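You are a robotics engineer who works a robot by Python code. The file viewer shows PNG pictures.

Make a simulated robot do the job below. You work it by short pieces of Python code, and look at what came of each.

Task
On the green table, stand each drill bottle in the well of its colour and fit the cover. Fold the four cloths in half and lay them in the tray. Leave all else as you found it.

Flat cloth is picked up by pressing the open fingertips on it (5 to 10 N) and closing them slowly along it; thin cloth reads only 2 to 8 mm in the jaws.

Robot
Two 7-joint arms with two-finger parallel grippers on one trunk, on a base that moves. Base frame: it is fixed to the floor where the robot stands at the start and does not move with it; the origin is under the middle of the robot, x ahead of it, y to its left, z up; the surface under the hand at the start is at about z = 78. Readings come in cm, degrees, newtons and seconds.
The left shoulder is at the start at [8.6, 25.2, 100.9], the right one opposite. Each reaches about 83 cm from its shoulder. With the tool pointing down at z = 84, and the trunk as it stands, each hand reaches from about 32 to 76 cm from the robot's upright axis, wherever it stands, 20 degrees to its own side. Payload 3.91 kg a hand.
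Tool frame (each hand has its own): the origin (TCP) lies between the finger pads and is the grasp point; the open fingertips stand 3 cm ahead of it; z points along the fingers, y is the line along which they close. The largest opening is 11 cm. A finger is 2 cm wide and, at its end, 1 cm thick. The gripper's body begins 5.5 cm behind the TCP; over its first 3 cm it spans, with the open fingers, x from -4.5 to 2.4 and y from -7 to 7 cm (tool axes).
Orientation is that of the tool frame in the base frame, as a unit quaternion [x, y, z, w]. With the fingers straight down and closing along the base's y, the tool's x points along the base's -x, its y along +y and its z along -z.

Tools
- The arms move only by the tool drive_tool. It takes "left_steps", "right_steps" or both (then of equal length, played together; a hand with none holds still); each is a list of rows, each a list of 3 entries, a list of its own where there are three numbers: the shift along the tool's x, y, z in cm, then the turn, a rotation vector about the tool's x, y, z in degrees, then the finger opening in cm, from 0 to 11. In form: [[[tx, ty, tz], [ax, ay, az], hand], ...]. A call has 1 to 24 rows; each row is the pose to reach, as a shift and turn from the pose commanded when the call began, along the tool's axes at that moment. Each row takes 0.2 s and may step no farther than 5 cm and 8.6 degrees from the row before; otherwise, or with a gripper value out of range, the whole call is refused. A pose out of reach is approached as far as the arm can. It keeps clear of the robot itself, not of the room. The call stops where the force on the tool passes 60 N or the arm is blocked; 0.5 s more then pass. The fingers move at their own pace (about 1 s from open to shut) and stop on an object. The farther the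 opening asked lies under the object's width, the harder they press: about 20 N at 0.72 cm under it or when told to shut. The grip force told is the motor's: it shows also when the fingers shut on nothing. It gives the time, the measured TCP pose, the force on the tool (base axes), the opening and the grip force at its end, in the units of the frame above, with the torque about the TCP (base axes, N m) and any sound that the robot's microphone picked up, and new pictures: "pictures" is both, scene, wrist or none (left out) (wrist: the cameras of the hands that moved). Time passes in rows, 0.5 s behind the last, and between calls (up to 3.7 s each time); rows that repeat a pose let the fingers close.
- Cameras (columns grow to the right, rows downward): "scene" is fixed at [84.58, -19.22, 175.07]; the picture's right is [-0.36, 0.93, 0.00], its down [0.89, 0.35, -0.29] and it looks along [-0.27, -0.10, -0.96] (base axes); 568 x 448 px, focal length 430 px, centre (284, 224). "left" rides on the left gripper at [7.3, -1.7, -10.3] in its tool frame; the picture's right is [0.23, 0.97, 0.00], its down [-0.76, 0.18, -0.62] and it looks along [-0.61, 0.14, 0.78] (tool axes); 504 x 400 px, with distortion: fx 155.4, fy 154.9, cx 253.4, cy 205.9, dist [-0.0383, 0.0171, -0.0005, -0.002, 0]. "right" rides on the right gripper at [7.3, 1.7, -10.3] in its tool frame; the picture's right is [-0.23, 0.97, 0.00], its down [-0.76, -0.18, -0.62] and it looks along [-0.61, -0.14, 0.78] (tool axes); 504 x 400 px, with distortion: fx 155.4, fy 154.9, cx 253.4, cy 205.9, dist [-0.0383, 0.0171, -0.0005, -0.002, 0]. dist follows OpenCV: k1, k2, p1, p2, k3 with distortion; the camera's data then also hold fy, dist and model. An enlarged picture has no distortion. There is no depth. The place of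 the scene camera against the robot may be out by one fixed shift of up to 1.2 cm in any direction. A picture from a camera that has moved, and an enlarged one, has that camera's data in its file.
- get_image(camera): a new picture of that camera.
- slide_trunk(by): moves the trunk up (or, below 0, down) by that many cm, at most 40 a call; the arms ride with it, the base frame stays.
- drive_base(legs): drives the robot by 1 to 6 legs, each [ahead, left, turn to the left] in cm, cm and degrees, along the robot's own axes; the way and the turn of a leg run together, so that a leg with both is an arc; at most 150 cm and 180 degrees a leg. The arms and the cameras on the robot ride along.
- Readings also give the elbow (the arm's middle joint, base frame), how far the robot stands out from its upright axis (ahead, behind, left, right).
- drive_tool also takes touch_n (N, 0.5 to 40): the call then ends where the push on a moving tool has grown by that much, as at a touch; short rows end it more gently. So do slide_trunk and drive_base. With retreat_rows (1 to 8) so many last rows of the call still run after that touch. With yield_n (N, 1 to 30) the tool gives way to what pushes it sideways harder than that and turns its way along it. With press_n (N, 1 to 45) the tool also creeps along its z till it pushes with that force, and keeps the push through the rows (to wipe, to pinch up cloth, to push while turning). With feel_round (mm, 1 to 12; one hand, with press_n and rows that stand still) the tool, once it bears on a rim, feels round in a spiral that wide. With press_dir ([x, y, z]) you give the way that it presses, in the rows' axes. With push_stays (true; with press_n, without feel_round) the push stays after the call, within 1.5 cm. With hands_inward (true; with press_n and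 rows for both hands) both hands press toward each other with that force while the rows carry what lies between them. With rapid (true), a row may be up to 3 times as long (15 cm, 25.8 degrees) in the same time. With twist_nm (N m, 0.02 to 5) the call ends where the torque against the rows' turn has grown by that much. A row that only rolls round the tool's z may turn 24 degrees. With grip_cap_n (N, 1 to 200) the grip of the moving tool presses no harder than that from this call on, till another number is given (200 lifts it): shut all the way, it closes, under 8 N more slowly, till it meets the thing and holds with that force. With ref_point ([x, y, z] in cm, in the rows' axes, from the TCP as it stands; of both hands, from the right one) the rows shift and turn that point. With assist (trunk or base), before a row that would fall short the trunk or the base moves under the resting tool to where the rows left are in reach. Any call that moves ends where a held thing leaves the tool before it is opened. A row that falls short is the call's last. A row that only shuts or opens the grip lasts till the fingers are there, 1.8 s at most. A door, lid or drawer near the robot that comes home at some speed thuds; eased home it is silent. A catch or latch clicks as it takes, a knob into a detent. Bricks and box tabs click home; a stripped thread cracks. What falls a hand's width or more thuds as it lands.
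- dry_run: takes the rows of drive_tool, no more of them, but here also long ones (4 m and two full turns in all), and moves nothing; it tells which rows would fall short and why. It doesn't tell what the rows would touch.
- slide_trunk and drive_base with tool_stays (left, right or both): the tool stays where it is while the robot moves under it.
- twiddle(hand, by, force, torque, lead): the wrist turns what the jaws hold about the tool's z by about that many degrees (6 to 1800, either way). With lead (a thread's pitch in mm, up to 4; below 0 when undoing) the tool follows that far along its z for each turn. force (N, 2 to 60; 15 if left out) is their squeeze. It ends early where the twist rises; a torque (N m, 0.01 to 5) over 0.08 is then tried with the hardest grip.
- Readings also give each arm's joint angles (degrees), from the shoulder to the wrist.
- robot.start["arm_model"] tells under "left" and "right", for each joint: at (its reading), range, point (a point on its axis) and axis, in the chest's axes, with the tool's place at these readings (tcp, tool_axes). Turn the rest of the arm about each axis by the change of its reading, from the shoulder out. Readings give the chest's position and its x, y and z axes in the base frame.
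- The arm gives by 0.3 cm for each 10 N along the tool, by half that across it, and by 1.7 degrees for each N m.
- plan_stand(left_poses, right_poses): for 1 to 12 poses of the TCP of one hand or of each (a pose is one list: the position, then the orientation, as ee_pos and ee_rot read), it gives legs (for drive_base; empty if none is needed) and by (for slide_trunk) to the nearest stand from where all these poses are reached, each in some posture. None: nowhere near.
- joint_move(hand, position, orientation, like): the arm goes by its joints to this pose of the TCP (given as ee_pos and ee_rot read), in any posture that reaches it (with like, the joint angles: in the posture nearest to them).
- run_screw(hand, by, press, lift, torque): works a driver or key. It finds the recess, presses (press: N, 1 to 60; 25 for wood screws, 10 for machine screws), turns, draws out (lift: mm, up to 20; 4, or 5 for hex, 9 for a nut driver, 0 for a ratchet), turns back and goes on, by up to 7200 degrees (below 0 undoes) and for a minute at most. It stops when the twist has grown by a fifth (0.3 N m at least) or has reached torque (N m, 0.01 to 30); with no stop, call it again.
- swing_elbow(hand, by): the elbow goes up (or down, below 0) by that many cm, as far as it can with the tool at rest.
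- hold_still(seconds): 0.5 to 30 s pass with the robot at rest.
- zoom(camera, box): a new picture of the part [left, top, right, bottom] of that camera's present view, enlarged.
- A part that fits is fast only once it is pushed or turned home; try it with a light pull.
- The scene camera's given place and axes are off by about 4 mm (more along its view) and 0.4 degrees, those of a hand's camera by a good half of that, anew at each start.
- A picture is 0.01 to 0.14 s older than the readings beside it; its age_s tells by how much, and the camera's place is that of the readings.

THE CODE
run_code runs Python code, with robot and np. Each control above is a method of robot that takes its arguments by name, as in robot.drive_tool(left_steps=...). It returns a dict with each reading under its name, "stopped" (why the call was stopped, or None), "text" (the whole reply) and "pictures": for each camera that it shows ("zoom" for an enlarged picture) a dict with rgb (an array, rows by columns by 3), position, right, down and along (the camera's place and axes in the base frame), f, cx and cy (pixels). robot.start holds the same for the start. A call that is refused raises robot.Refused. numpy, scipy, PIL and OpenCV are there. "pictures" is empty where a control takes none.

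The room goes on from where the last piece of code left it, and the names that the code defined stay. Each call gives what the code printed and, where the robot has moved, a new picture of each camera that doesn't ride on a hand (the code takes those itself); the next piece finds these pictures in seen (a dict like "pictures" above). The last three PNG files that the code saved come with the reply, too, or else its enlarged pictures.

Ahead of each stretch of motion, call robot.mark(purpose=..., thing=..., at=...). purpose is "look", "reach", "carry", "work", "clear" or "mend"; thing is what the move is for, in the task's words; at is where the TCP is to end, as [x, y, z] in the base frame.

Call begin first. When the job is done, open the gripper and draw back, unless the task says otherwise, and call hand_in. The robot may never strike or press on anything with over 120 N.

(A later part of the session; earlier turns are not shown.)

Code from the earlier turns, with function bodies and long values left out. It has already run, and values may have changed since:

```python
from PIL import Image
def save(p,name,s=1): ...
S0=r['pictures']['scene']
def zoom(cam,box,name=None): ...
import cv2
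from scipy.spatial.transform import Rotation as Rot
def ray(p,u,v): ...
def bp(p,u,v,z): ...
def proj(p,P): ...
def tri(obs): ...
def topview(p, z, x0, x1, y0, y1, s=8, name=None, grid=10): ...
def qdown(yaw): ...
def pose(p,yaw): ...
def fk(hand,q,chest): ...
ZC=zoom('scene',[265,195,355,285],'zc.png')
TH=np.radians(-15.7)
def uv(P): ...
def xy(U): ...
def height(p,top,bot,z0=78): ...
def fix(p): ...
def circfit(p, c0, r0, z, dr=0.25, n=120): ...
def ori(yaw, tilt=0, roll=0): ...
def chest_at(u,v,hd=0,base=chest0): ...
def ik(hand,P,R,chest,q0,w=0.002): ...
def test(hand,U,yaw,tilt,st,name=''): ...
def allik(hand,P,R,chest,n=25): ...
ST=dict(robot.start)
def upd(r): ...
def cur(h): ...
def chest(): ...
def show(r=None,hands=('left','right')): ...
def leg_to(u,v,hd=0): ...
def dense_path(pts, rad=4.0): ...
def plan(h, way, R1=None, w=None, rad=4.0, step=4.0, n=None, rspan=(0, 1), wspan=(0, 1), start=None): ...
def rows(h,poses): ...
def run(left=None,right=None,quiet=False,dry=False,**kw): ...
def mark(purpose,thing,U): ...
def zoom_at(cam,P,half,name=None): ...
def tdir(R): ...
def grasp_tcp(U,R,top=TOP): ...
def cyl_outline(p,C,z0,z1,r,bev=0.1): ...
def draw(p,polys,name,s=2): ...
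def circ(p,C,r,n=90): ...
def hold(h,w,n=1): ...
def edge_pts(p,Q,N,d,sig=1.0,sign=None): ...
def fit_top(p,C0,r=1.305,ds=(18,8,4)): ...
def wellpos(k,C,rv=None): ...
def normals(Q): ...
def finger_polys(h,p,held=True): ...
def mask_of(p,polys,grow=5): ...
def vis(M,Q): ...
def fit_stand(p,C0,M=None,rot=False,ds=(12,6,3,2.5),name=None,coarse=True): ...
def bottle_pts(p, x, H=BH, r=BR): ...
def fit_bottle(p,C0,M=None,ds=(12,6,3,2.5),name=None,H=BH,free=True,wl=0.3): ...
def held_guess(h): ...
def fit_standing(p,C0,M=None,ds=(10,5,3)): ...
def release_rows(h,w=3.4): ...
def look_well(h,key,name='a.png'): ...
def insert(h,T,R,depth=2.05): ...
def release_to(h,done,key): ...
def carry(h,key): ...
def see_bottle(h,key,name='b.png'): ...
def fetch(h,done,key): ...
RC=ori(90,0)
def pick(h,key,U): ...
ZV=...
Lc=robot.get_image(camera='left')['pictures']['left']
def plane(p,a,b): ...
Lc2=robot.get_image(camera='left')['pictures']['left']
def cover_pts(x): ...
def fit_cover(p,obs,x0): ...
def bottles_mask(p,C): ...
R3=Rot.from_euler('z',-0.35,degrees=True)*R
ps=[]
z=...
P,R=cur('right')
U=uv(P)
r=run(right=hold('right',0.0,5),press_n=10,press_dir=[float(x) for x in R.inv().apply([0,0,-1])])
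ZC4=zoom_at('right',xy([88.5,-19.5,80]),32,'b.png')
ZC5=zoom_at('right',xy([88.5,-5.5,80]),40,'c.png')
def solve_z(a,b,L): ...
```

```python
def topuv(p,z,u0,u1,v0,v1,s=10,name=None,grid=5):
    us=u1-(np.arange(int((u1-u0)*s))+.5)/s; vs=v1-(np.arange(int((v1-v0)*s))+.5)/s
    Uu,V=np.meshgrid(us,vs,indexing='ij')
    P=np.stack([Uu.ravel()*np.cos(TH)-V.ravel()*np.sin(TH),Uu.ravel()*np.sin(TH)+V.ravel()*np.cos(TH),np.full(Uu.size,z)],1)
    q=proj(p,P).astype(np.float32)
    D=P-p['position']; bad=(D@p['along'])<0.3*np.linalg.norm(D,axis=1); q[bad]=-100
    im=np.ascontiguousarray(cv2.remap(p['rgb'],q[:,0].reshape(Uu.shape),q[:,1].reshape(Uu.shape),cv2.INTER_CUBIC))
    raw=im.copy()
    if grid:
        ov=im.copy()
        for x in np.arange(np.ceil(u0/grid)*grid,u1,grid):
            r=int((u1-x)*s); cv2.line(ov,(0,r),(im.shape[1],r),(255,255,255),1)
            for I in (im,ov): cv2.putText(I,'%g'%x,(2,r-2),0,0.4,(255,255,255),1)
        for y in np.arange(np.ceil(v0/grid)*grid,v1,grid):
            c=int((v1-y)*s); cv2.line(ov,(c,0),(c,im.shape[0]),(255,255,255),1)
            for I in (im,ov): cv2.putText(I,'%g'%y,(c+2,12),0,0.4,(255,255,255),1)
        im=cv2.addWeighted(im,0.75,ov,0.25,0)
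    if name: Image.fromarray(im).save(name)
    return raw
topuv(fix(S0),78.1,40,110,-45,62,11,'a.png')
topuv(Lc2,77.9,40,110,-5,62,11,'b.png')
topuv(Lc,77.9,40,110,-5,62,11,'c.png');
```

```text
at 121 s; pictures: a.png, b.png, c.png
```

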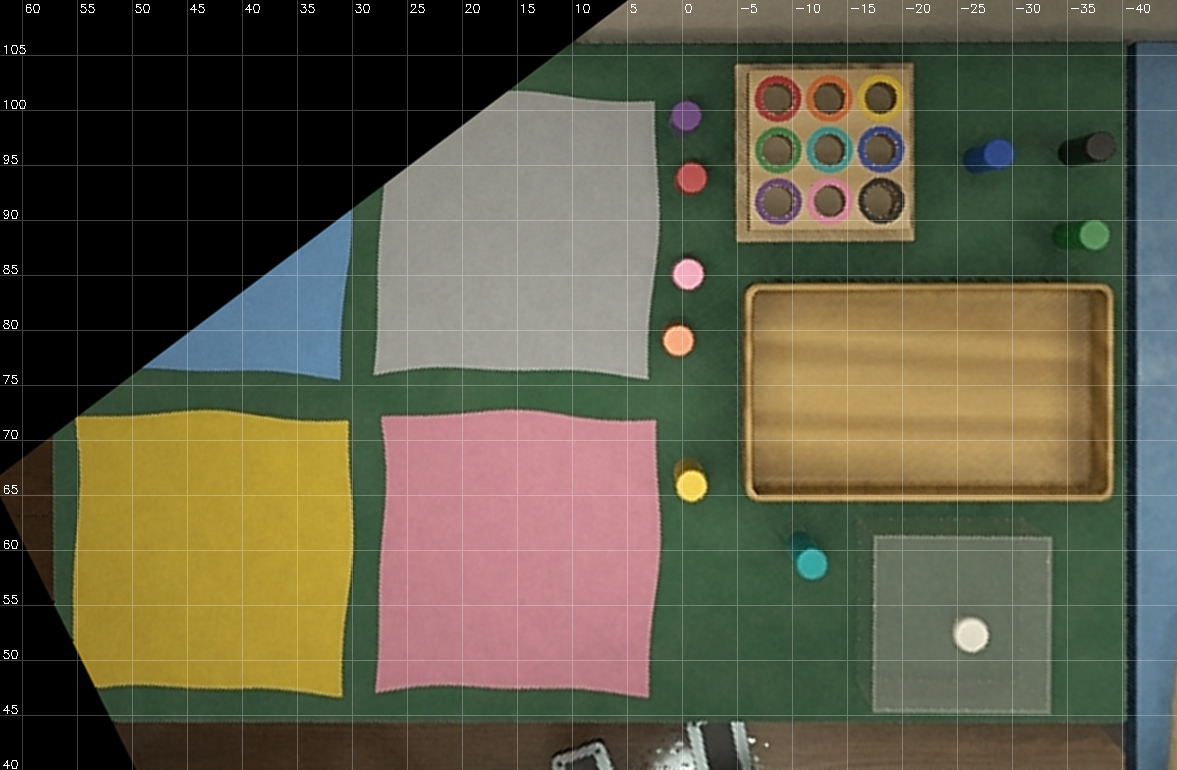

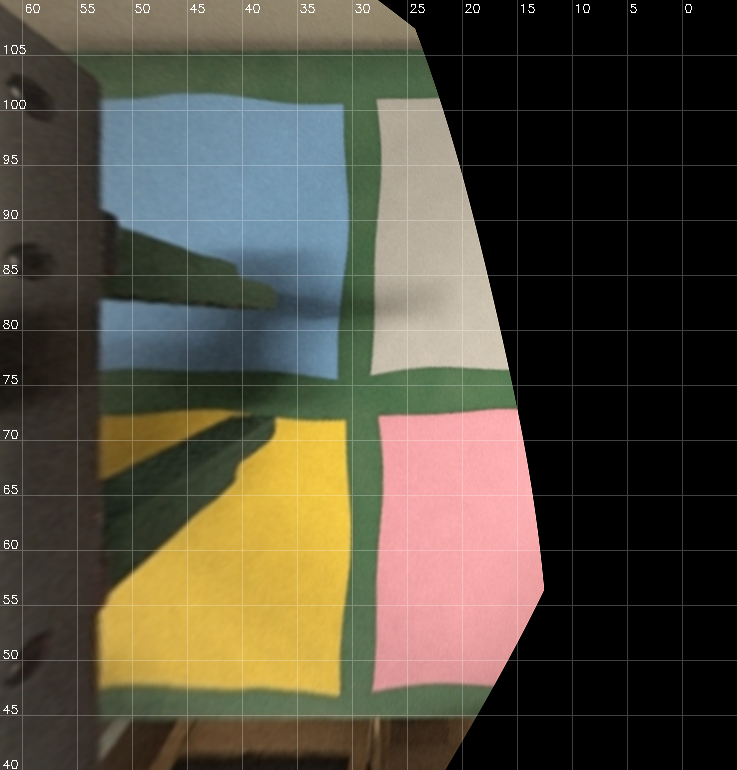

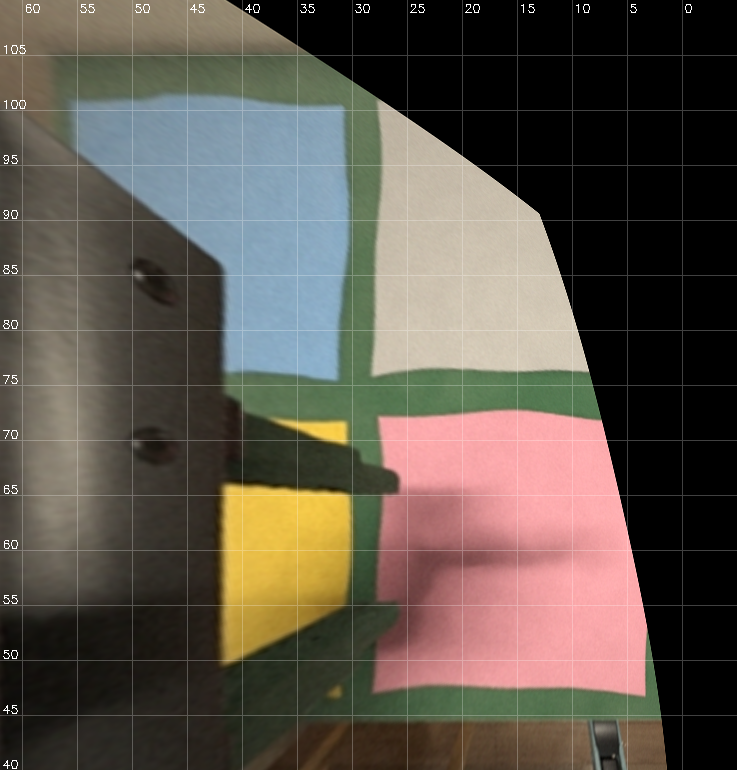

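```python
for a,b in [((935,392),(812,422)),((795,497),(735,490)),((945,668),(860,652)),((878,360),(778,390)),((770,468),(695,478))]:
    X,e=tri([(Lc2,a[0]/2,a[1]/2),(Lc,b[0]/2,b[1]/2)]);print(uv(X),e)
n1,o1=plane(Lc2,(870/2,345/2),(1008/2,400/2))
for c in [(745,350),(800,392),(900,478),(1000,555)]:
    d=ray(Lc,c[0]/2,c[1]/2); t=((o1-Lc['position'])@n1)/(d@n1); print('post',c,uv(Lc['position']+t*d))
n1,o1=plane(fix(S0),(470,218),(520,172))
for c in [(745,350),(800,392),(900,478),(1000,555)]:
    d=ray(Lc,c[0]/2,c[1]/2); t=((o1-Lc['position'])@n1)/(d@n1); print('post s',c,uv(Lc['position']+t*d))
print('tray corner',uv(tri([(ZV,937/2,515/2),(fix(ZC),239,250)])[0]))
ZTr=zoom_at('scene',xy([74.5,-21.8,80]),80)
topuv(fix(S0),81,60,90,-43,0,24,'a.png',grid=2)
ZF2=fix(zoom('scene',[400,0,568,260])); save(ZF2,'b.png',2)
PW=4.0
U=uv(cur('right')[0])
pr=plan('right',[U+[0,0,4.5],[88.2,5.0,92],[88.2,5.0,83]],RC,PW,rad=3,rspan=(0.12,0.85))
pl=plan('left',[[88.5,25.1,88],[88.5,25.1,83]],RC,PW,n=len(pr))
print(len(pr));run(left=pl,right=pr,dry=True)
```

```text
[-7.47 38.58 56.6 ] [0.19, 0.19]
[-41.31  88.27  35.74] [3.48, 3.48]
[-95.55 121.87  73.18] [2.16, 2.16]
[-7.89 37.99 45.01] [0.43, 0.43]
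[-8.12 72.02 45.67] [0.93, 0.93]
post (745, 350) [-9.96 36.33 27.52]
post (800, 392) [-8.44 35.85 49.41]
post (900, 478) [-0.01 34.47 76.26]
post (1000, 555) [ 3.39 33.9  87.73]
post s (745, 350) [26.11 24.87 65.52]
post s (800, 392) [37.67 21.21 85.01]
post s (900, 478) [48.48 18.08 98.21]
post s (1000, 555) [ 51.07  17.33 101.46]
tray corner [65.78 -5.49 81.72]
20
every row is in reach
at 121 s; pictures: scene, a.png, b.png
```

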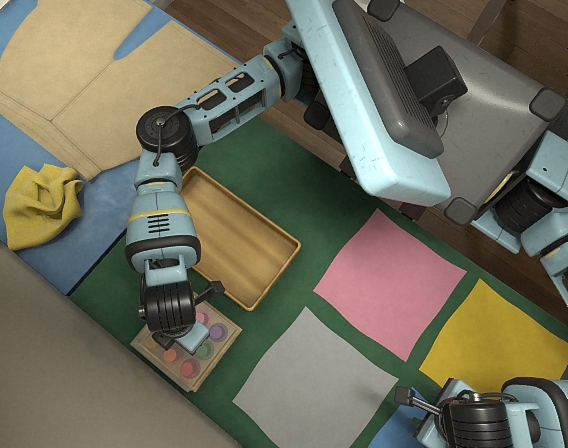

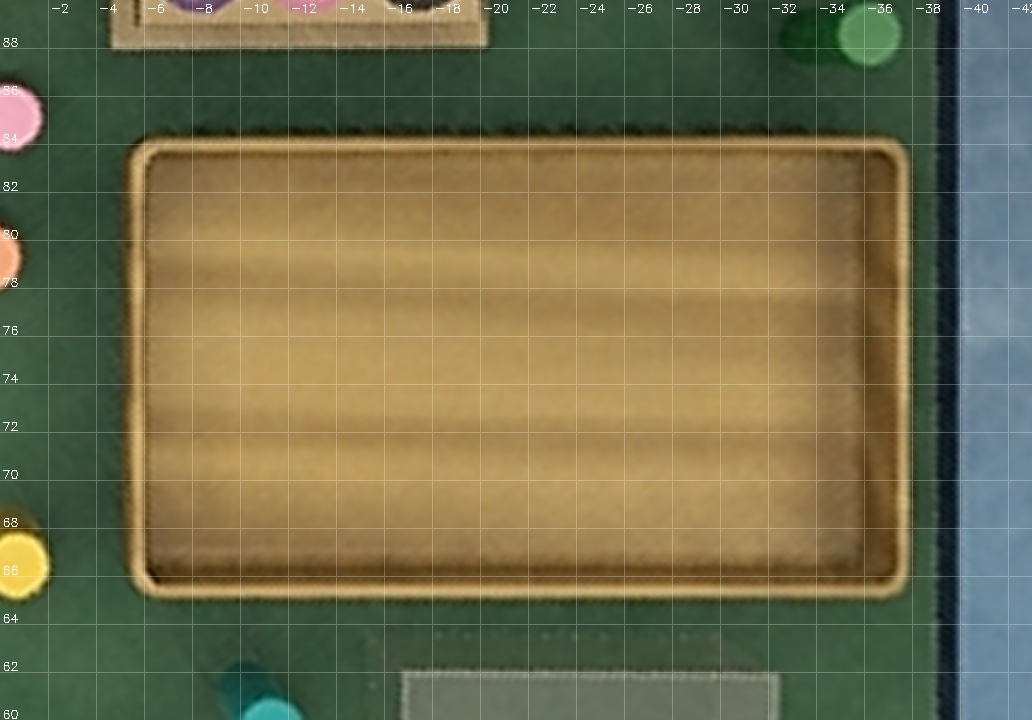

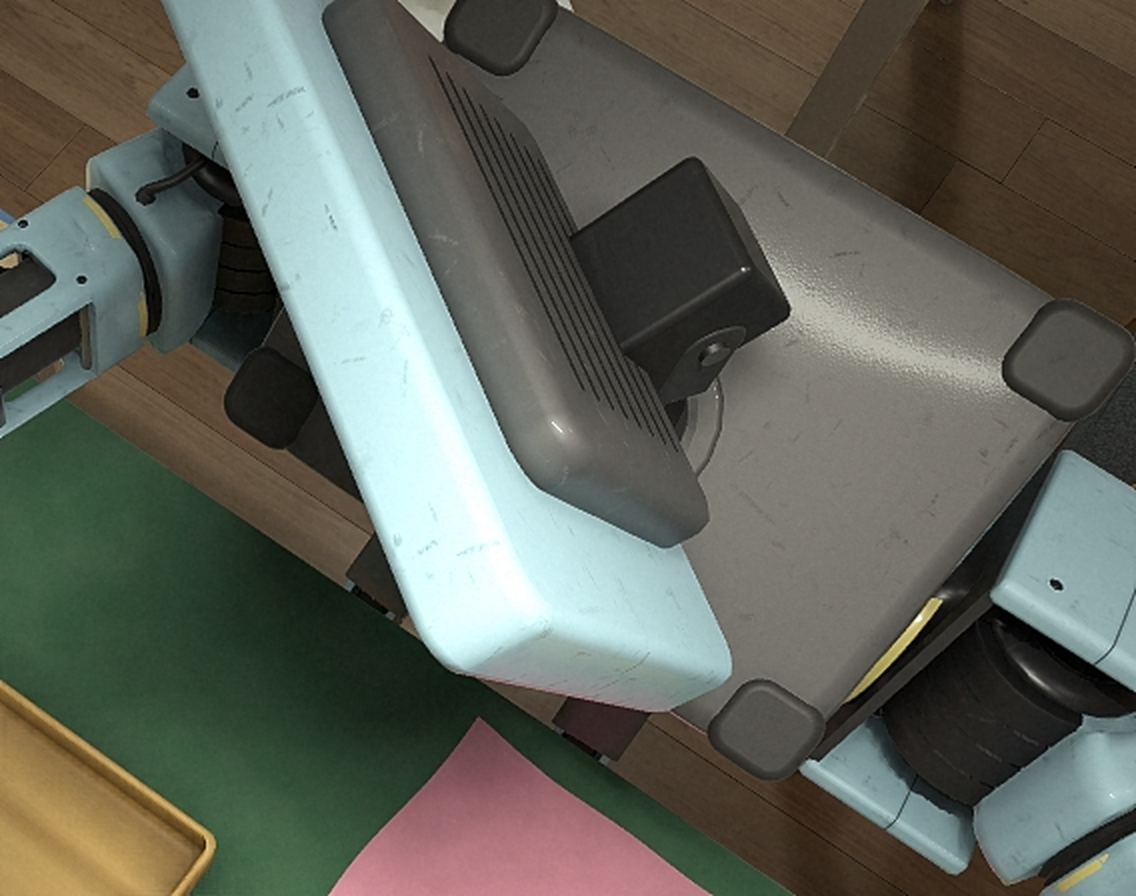

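```python
mark('clear','cover',uv(cur('right')[0])+[0,0,4.5])
run(right=release_rows('right',4.0),quiet=True)
U=uv(cur('right')[0])
pr=plan('right',[U+[0,0,5.0],[88.2,5.0,93],[88.2,5.0,85]],RC,PW,rad=3,rspan=(0.12,0.85))
pl=plan('left',[[88.5,25.1,89],[88.5,25.1,84.6]],RC,PW,n=len(pr))
mark('reach','grey cloth',[88.2,5,81.2])
r=run(left=pl,right=pr)
def hand_pics():
    return {h:robot.get_image(camera=h)['pictures'][h] for h in ('left','right')}
HP=hand_pics()
save(HP['right'],'a.png',2)
a=topuv(HP['right'],78.35,70,106,-5,35,14);b=topuv(HP['left'],77.85,70,106,-5,35,14)
topuv(HP['right'],78.35,70,106,-5,35,18,'b.png',2);topuv(HP['left'],77.85,70,106,5,45,18,'c.png',2);
```

```text
left uvz [88.52 25.08 84.61] w 3.98 g 0.0 F [ 0.12 -0.07 -0.2 ] q [132.  41. -96.  87. -85.  89. -44.]
right uvz [88.16  5.06 84.5 ] w 4.0 g 0.1 F [-0.05  0.19  0.1 ] q [125.  -3. -85.  58.  88. -94. -29.]
t 126.9 base [29.03  0.33] -0.3 chest z 102.25
left joints allow a turn about the tool's z of : [120.0, -220.0]
right joints allow a turn about the tool's z of : [200.0, -140.0]
at 127 s; pictures: scene, a.png, b.png, c.png
```

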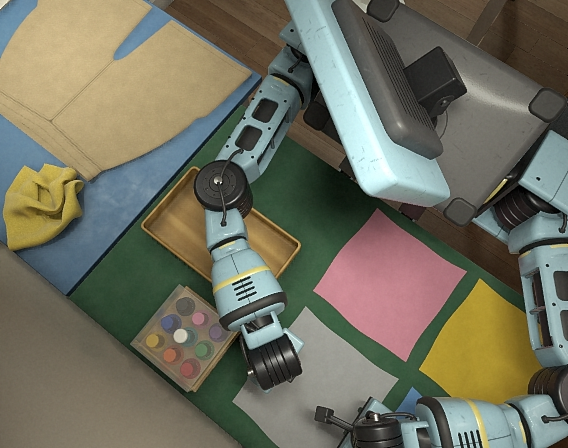

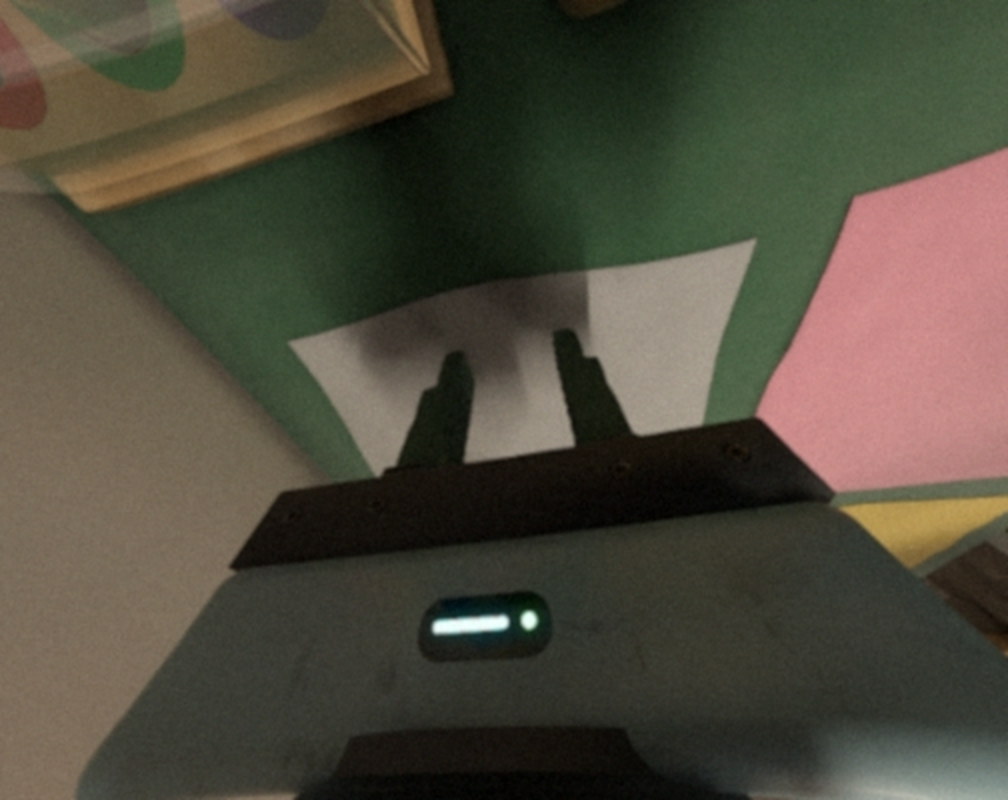

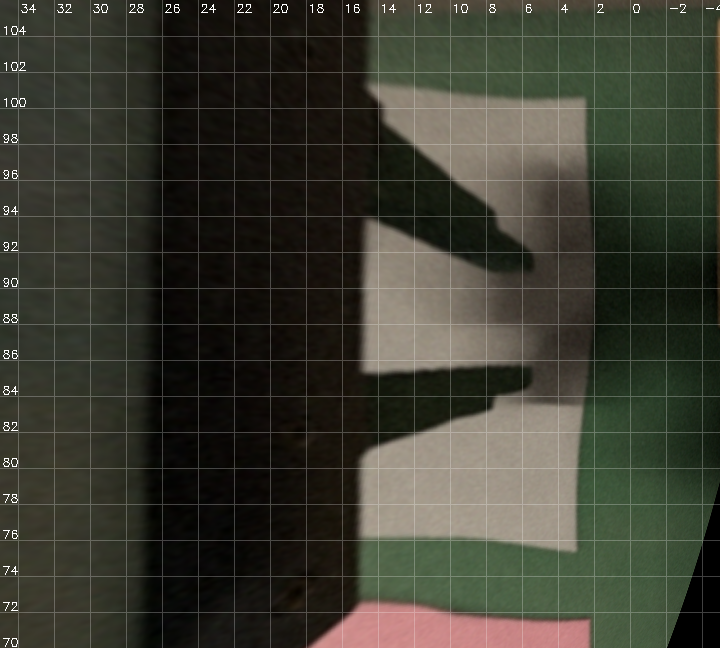

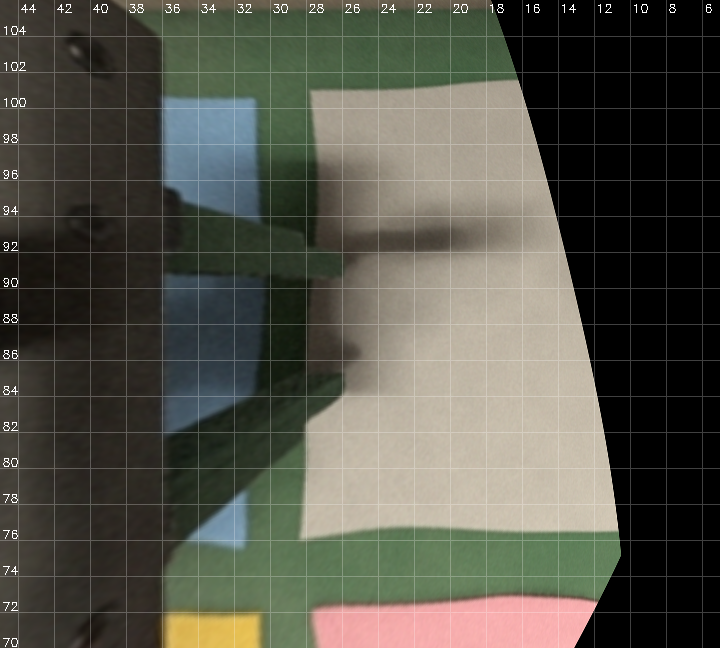

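```python
ZT_={'left':77.85,'right':78.35}
def pinch(pts,R,name,w=PW,force=7):
    d={h:plan(h,[[*pts[h],ZT_[h]+3.0+0.45]],R[h] if isinstance(R,dict) else R,w,n=4) for h in pts}
    mark('reach',name+' cloth',[*pts['right'],81.2])
    r=run(**d,quiet=True)
    if r['stopped']: return r
    ws=[w]*5+list(np.linspace(w,0.8,9)[1:])+[0.0,0.0]
    d={h:[(cur(h)[0],cur(h)[1],x) for x in ws] for h in pts}
    mark('work',name+' cloth',[*pts['right'],81.0])
    return run(**d,press_n=force,grip_cap_n=200)
r=pinch({'left':(88.7,25.2),'right':(88.3,4.7)},RC,'grey')
def look_tips(names=('a.png','b.png'),half=70):
    for h,n in zip(('left','right'),names):
        P,R=cur(h); zoom_at(h,P+R.apply([0,0,3]),half,n)
look_tips()
```

```text
left uvz [88.73 25.2  80.67] w 0.24 g 13.3 F [ 1.45 -0.73  7.  ] q [128.  41. -97.  86. -88.  85. -45.]
right uvz [88.28  4.69 81.37] w 0.26 g 9.9 F [ 0.27 -0.23  7.7 ] q [122.  -3. -86.  59.  85. -92. -29.]
t 137.7 base [29.02  0.33] -0.3 chest z 102.27
left_mean force : [-0.2, -0.54, 6.55]
right_mean force : [-0.06, 0.14, 6.69]
left joints allow a turn about the tool's z of : [120.0, -210.0]
right joints allow a turn about the tool's z of : [200.0, -140.0]
at 138 s; pictures: scene, a.png, b.png
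```

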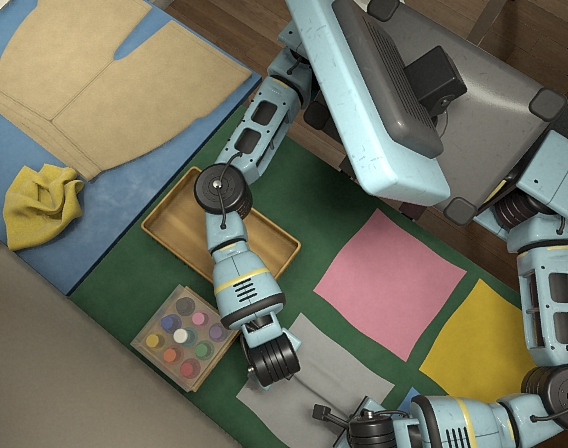

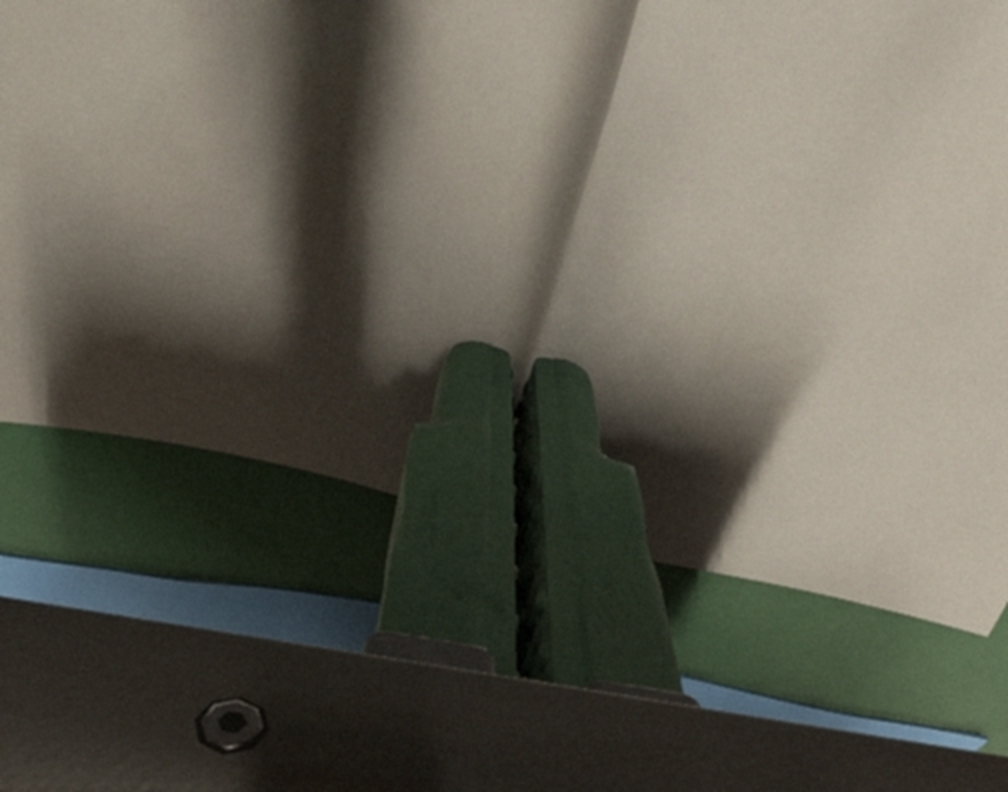

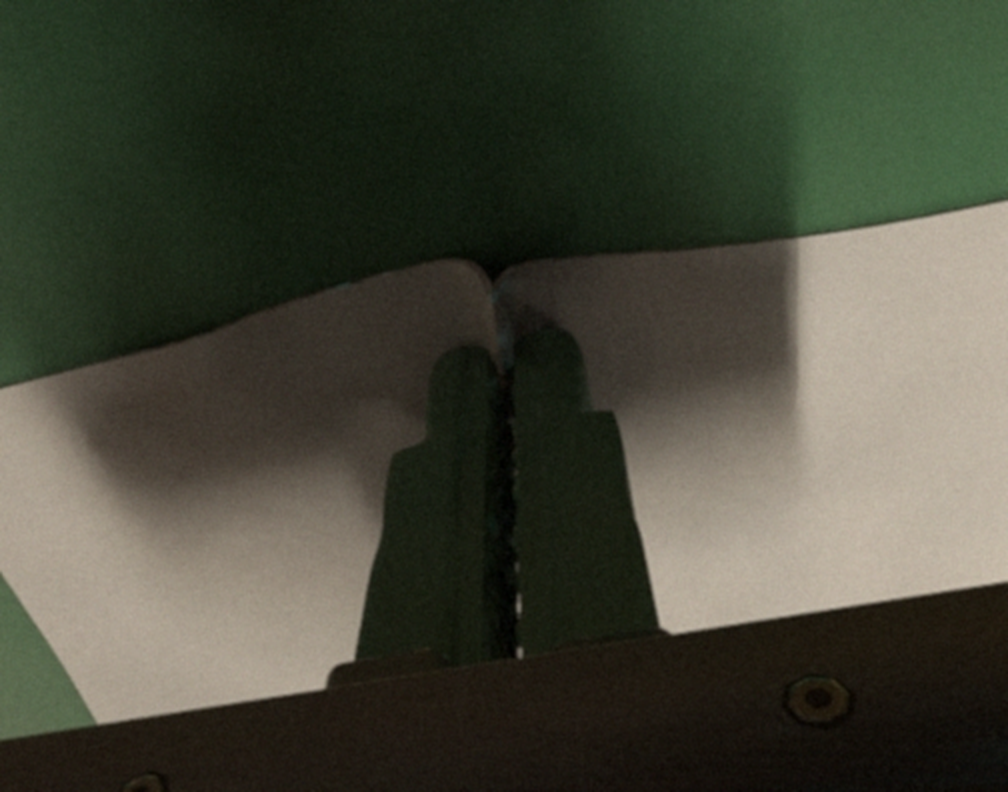

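```python
HP=hand_pics()
topuv(HP['right'],78.35,70,106,-5,35,14,'b1.png',2);topuv(HP['left'],77.85,70,106,5,45,14,'b2.png',2)
Image.fromarray(np.hstack([np.array(Image.open('b2.png')),np.array(Image.open('b1.png'))])).save('c.png')
def both(dl,R=None,w=None,**kw):
    # the same relative way for both hands
    d={h:plan(h,[uv(cur(h)[0])+np.array(x,float) for x in dl],R,w,**kw) for h in ('left','right')}
    n=max(len(v) for v in d.values()); kw['n']=n
    return {h:plan(h,[uv(cur(h)[0])+np.array(x,float) for x in dl],R,w,**kw) for h in ('left','right')}
mark('work','grey cloth',[84,5,96])
d=both([[0,0,10],[-3,0,15]],None,0.0,step=2.0,rad=4)
r=run(**d)
HP=hand_pics();save(HP['left'],'a.png',2);save(HP['right'],'b.png',2)
```

```text
left uvz [85.75 25.3  95.25] w 0.24 g 12.6 F [ 0.41 -1.44 -0.5 ] q [141.  43. -91.  90. -78. 100. -42.]
right uvz [85.37  4.69 96.01] w 0.26 g 10.7 F [ 0.14  0.97 -0.2 ] q [ 134.   -2.  -78.   62.   92. -105.  -25.]
t 140.2 base [29.02  0.33] -0.3 chest z 102.21
left joints allow a turn about the tool's z of : [130.0, -220.0]
right joints allow a turn about the tool's z of : [200.0, -140.0]
at 141 s; pictures: scene, c.png, a.png, b.png
```

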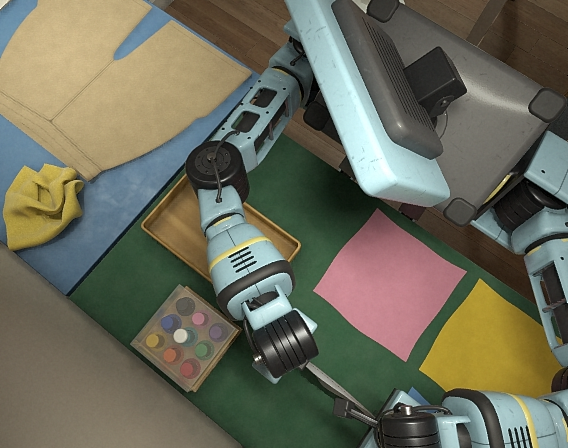

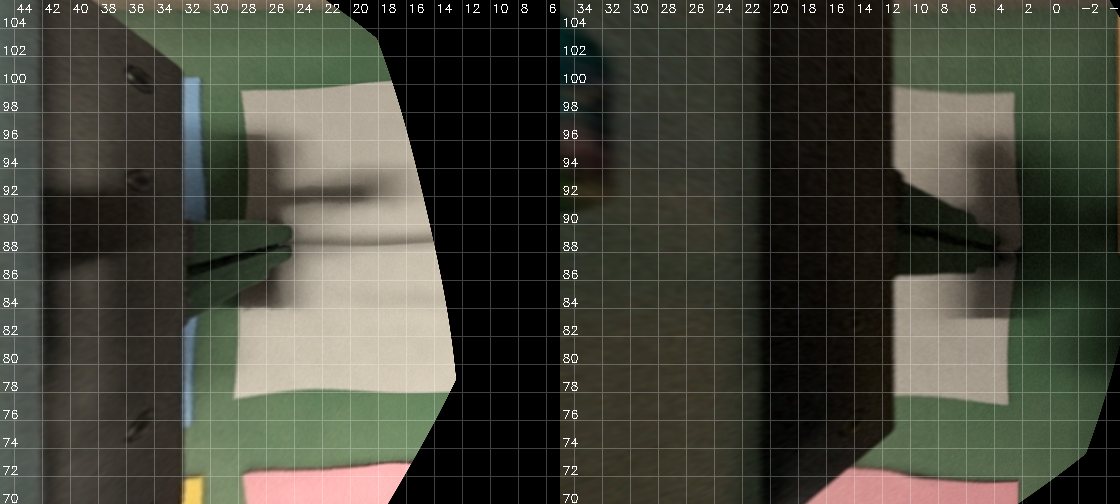

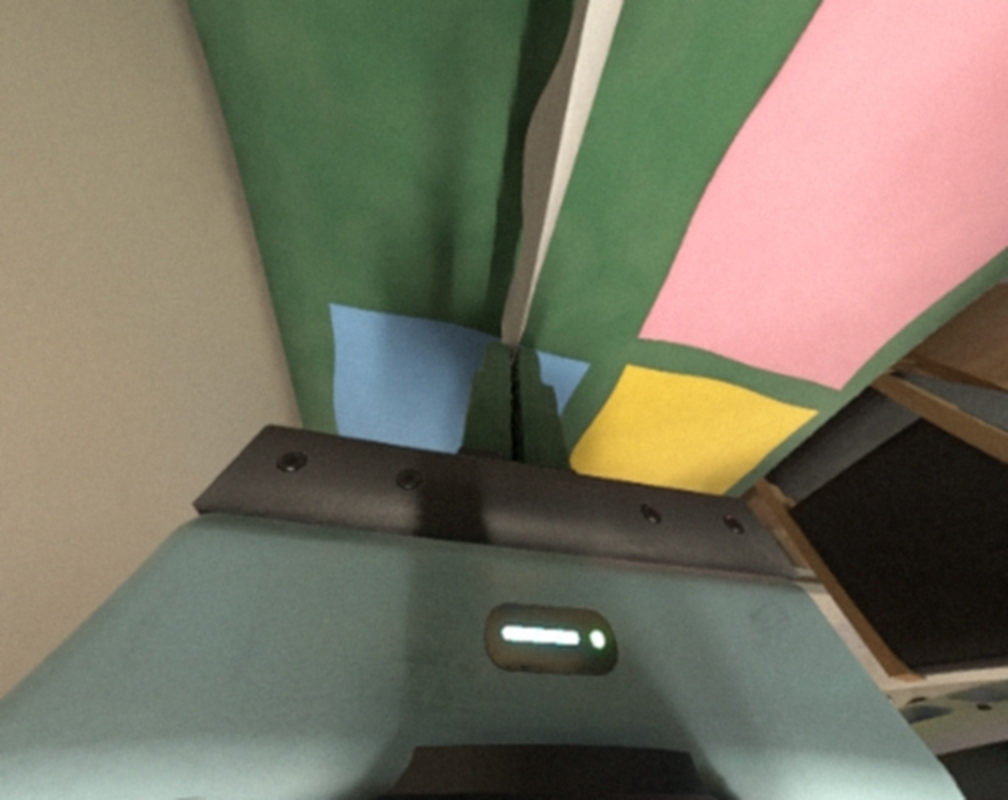

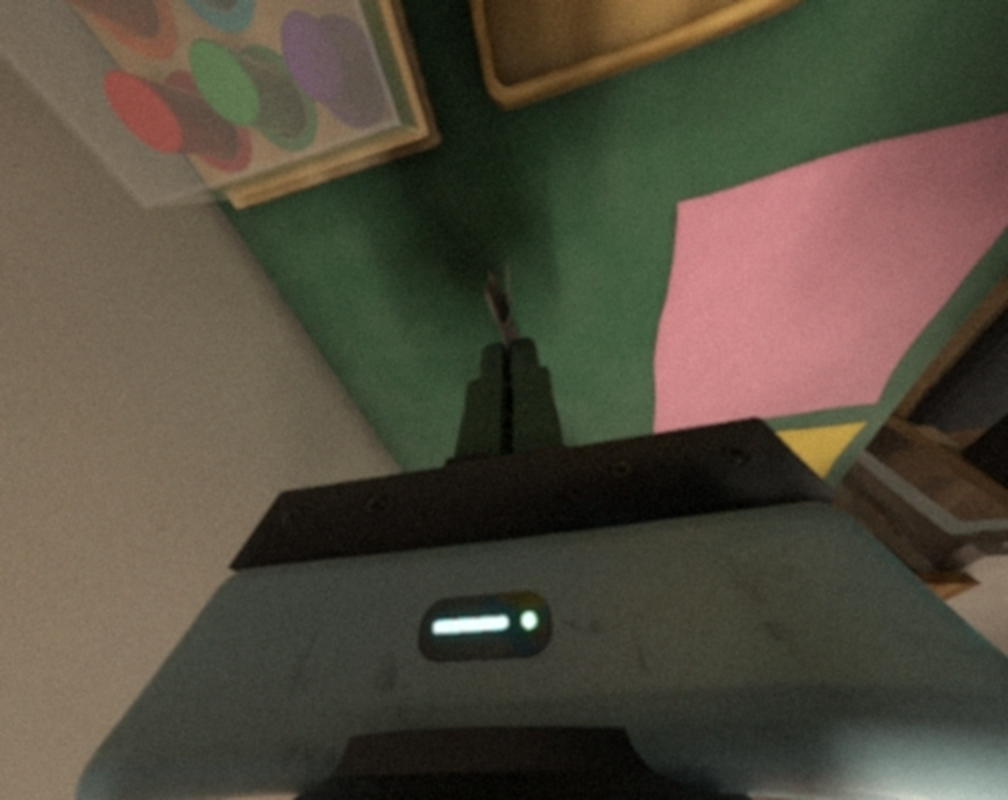

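```python
VAX=xy([0,1,0])
def lean(th): return Rot.from_rotvec(-np.radians(th)*VAX)*RC
print(tdir(lean(30)))
q0={h:np.array(ST[h+'_joint angles']) for h in ('left','right')}
def test2(hand,U,R,st,name=''):
    q,e,pts=ik(hand,xy(U),R,chest_at(*st),q0[hand])
    print(' ',hand,name,np.round(U,1),'q',np.round(q),'err %.2f'%e,'elbow',np.round(uv(pts[3])),'d %.0f'%np.linalg.norm(pts[5]-pts[1]))
for st in [(20,-5),(20,-8),(22,-6)]:
    print(st)
    for h,v in (('left',-11.3),('right',-31.7)):
        test2(h,[81,v,97],lean(8),st,'start');test2(h,[68.5,v,82],lean(28),st,'end')
    for h,v in (('left',25.2),('right',4.7)):
        test2(h,[59.5,v,81],RC,st,'pink');test2(h,[63,v,97],lean(0),st,'pinkup')
```

```text
[ 0.5   0.   -0.87]
(20, -5)
  left start [ 81.  -11.3  97. ] q [142.  -8. -91.  49. -81.  94. -33.] err 0.00 elbow [ 60.  13. 111.] d 61
  left end [ 68.5 -11.3  82. ] q [ 127.    4.  -95.  104. -117.   90.   12.] err 0.00 elbow [ 62.  19. 102.] d 44
  right start [ 81.  -31.7  97. ] q [ 133.   40.  -76.   83.   88. -104.  -48.] err 0.00 elbow [ 55. -50. 105.] d 52
  right end [ 68.5 -31.7  82. ] q [117.  65. -85. 133.  59. -80. -20.] err 0.00 elbow [ 45. -59.  99.] d 31
  left pink [59.5 25.2 81. ] q [131.  71. -99. 133. -91.  87. -29.] err 0.00 elbow [ 42.  51. 102.] d 31
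  left pinkup [63.  25.2 97. ] q [147.  64. -88. 119. -71. 104. -32.] err 0.00 elbow [ 45.  49. 108.] d 38
  right pink [59.5  4.7 81. ] q [119.  -2. -86.  98.  85. -95.   9.] err 0.00 elbow [ 62. -26.  98.] d 47
  right pinkup [63.   4.7 97. ] q [ 135.   -4.  -75.   85.   99. -105.    2.] err 0.00 elbow [ 61. -25. 108.] d 51
(20, -8)
  left start [ 81.  -11.3  97. ] q [142.  -2. -91.  56. -82.  94. -32.] err 0.00 elbow [ 60.  13. 111.] d 59
  left end [ 68.5 -11.3  82. ] q [ 127.    9.  -95.  109. -118.   90.   11.] err 0.00 elbow [ 62.  19. 101.] d 42
  right start [ 81.  -31.7  97. ] q [ 133.   37.  -76.   83.   88. -104.  -44.] err 0.00 elbow [ 57. -51. 105.] d 52
  right end [ 68.5 -31.7  82. ] q [116.  59. -84. 133.  58. -84. -15.] err 0.00 elbow [ 48. -60.  98.] d 31
  left pink [59.5 25.2 81. ] q [132.  76. -99. 131. -91.  87. -35.] err 0.00 elbow [ 40.  49. 102.] d 32
  left pinkup [63.  25.2 97. ] q [147.  67. -88. 117. -72. 106. -37.] err 0.00 elbow [ 43.  47. 107.] d 38
  right pink [59.5  4.7 81. ] q [120.  -7. -86.  92.  84. -94.   9.] err 0.00 elbow [ 61. -26.  98.] d 49
  right pinkup [63.   4.7 97. ] q [ 136.   -9.  -75.   79.   98. -105.    0.] err 0.00 elbow [ 60. -25. 108.] d 53
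(22, -6)
  left start [ 81.  -11.3  97. ] q [143.  -3. -91.  59. -81.  94. -27.] err 0.00 elbow [ 62.  15. 111.] d 59
  left end [ 68.5 -11.3  82. ] q [ 127.    5.  -95.  109. -117.   92.   15.] err 0.00 elbow [ 64.  19. 102.] d 42
  right start [ 81.  -31.7  97. ] q [ 132.   42.  -75.   89.   89. -105.  -43.] err 0.00 elbow [ 57. -51. 105.] d 50
  right end [ 68.5 -31.7  82. ] q [116.  65. -85. 137.  59. -82. -16.] err 0.00 elbow [ 47. -60.  99.] d 29
  left pink [59.5 25.2 81. ] q [132.  75. -99. 136. -91.  87. -29.] err 0.00 elbow [ 42.  51. 102.] d 30
  left pinkup [63.  25.2 97. ] q [148.  67. -87. 122. -70. 105. -32.] err 0.00 elbow [ 45.  49. 107.] d 36
  right pink [59.5  4.7 81. ] q [119.  -4. -86.  99.  85. -95.  13.] err 0.00 elbow [ 63. -26.  98.] d 46
  right pinkup [63.   4.7 97. ] q [ 136.   -6.  -75.   87.  100. -105.    5.] err 0.00 elbow [ 63. -25. 108.] d 51
at 141 s; pictures: none, as the robot has not moved
```

```python
VT={'left':-11.35,'right':-31.65}
def tipT(h,u,hh,th,floor=0.65,v=None):
    R=lean(th); return np.array([u,VT[h] if v is None else v,ZT_[h]+floor+hh])-3*tdir(R)
mark('carry','grey cloth',tipT('right',70.2,1.3,28))
r=upd(robot.drive_base(legs=[leg_to(19.5,-6,-0.3)[:2]+[0]]));show(r)
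def to_tray(floor=0.65,u=82.2,first_up=True):
    d={}
    for n in (None,1):
        N=None if n is None else max(len(x) for x in d.values())
        for h in ('left','right'):
            U=uv(cur(h)[0]); T=tipT(h,u,15.6,6,floor)
            way=[[U[0]+(T[0]-U[0])*0.1,U[1]+(T[1]-U[1])*0.15,T[2]],T] if first_up else [T]
            d[h]=plan(h,way,lean(6),0.0,step=2.8,n=N,rad=3)
    return d
d=to_tray()
r=run(**d,dry=True)
if 'every row' in r['text']:
    r=run(**d)
    HP=hand_pics();save(HP['left'],'a.png',2);save(HP['right'],'b.png',2)
```

```text
left uvz [76.22 19.   95.22] w 0.24 g 12.9 F [-0.31 -1.13 -0.3 ] q [141.  43. -91.  90. -78. 100. -42.]
right uvz [75.93 -1.54 95.95] w 0.26 g 10.2 F [ 0.32  0.71 -0.2 ] q [ 134.   -2.  -78.   62.   92. -105.  -25.]
t 142.4 base [19.47 -6.21] 0.1 chest z 102.21
every row is in reach
left uvz [ 81.86 -11.44  97.08] w 0.23 g 13.1 F [ 0.05 -0.19 -0.3 ] q [141.  -9. -91.  43. -81.  96. -38.]
right uvz [ 81.79 -31.68  97.56] w 0.26 g 10.1 F [ 0.04  0.22 -0.1 ] q [ 135.   36.  -79.   77.   90. -104.  -49.]
t 146.0 base [19.44 -6.23] 0.1 chest z 102.28
left joints allow a turn about the tool's z of : [130.0, -170.0]
right joints allow a turn about the tool's z of : [220.0, -120.0]
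at 146 s; pictures: scene, a.png, b.png
```

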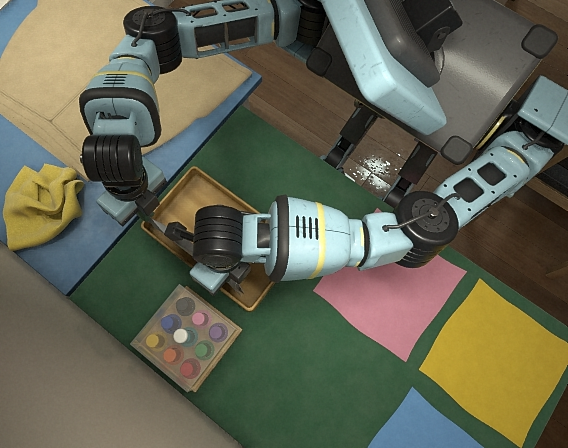

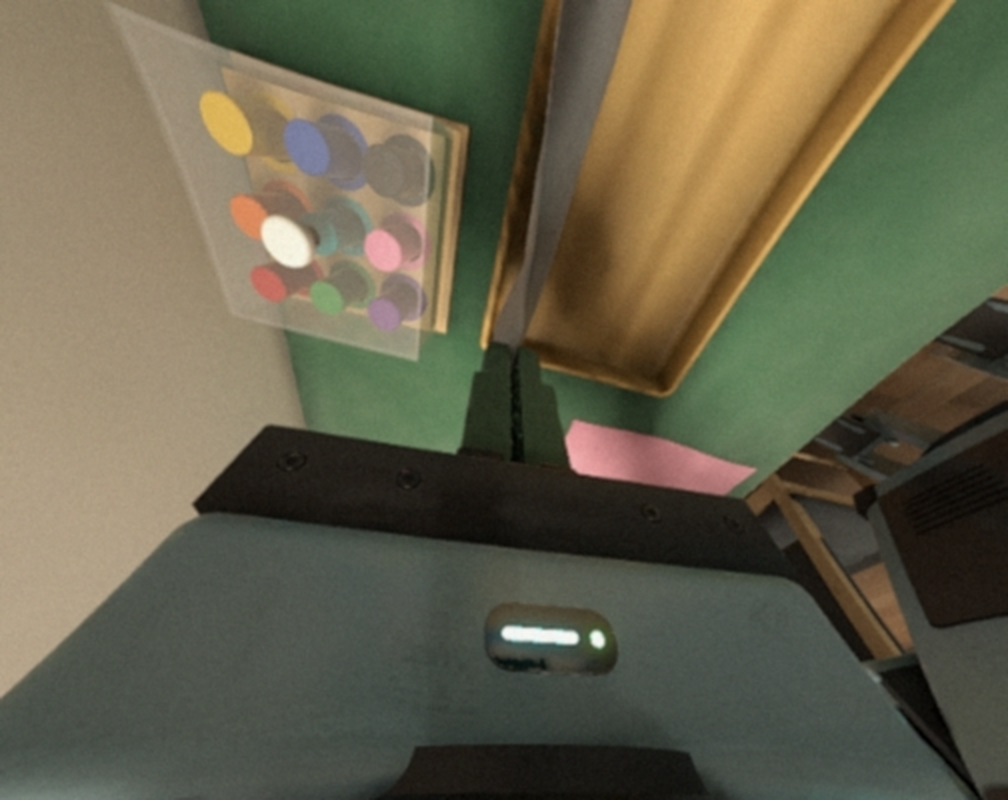

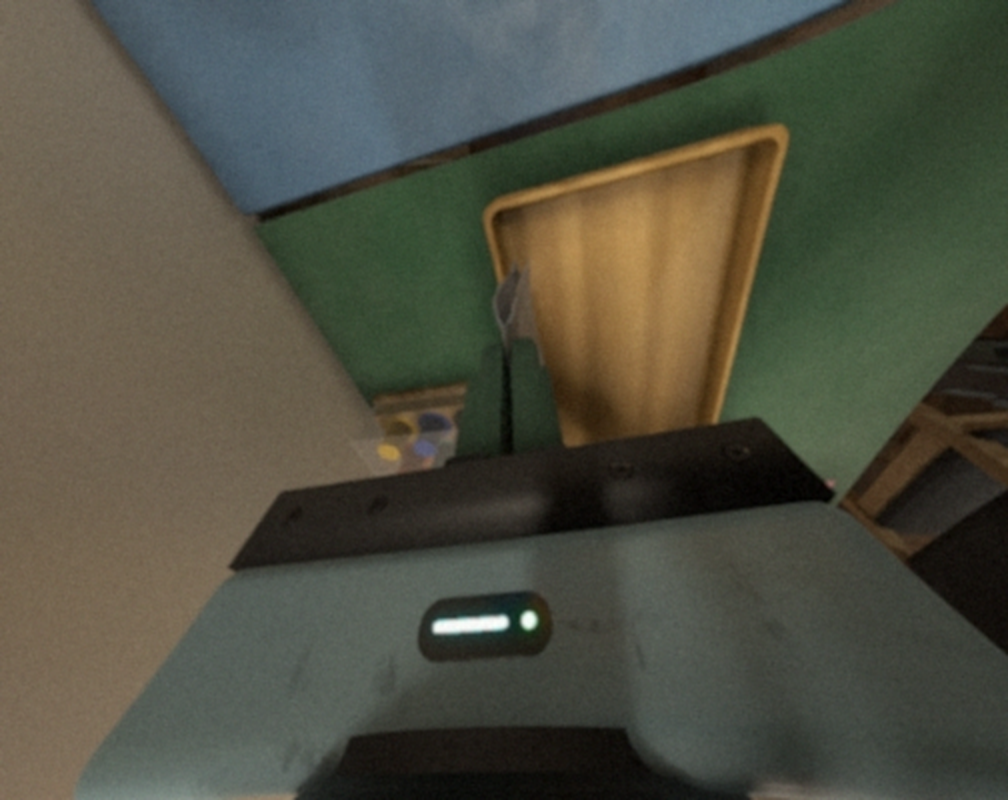

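```python
from scipy.interpolate import PchipInterpolator
def lay_rows(floor=0.65,du=0.0,n=18,hend=1.3,th1=28):
    K=np.array([(82.2,15.6),(81.9,13.5),(81.6,11.9),(81.0,10.7),(79.7,9.6),(77.8,8.1),(75.9,6.4),(74,4.6),(72,2.8),(70.2,hend)])
    K[1:,0]+=du
    s=np.r_[0,np.cumsum(np.linalg.norm(np.diff(K,axis=0),axis=1))]; f=PchipInterpolator(s/s[-1],K)
    t=np.arange(1,n+1)/n; e=0.6*t+0.4*(3*t*t-2*t**3); d={}
    for h in ('left','right'):
        d[h]=[]
        for x in e:
            u,hh=f(x); th=6+(th1-6)*np.clip((x-0.15)/0.8,0,1)
            d[h].append((xy(tipT(h,u,hh,th,floor)),lean(th),0.0))
    return d
d=lay_rows()
r=run(**d,dry=True)
if 'every row' in r['text']:
    r=run(**d)
    HP=hand_pics();save(HP['left'],'a.png',2);save(HP['right'],'b.png',2)
```

```text
every row is in reach
left uvz [ 68.85 -11.33  82.39] w 0.23 g 13.2 F [ 0.64 -0.44 -0.4 ] q [ 137.    4. -105.  105. -110.   79.   15.]
right uvz [ 68.79 -31.62  82.98] w 0.26 g 9.8 F [-0.31  0.74  0.4 ] q [119.  62. -86. 132.  61. -82. -18.]
t 150.7 base [19.44 -6.23] 0.1 chest z 102.17
left joints allow a turn about the tool's z of : [190.0, -180.0]
right joints allow a turn about the tool's z of : [210.0, -160.0]
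at 151 s; pictures: scene, a.png, b.png
```

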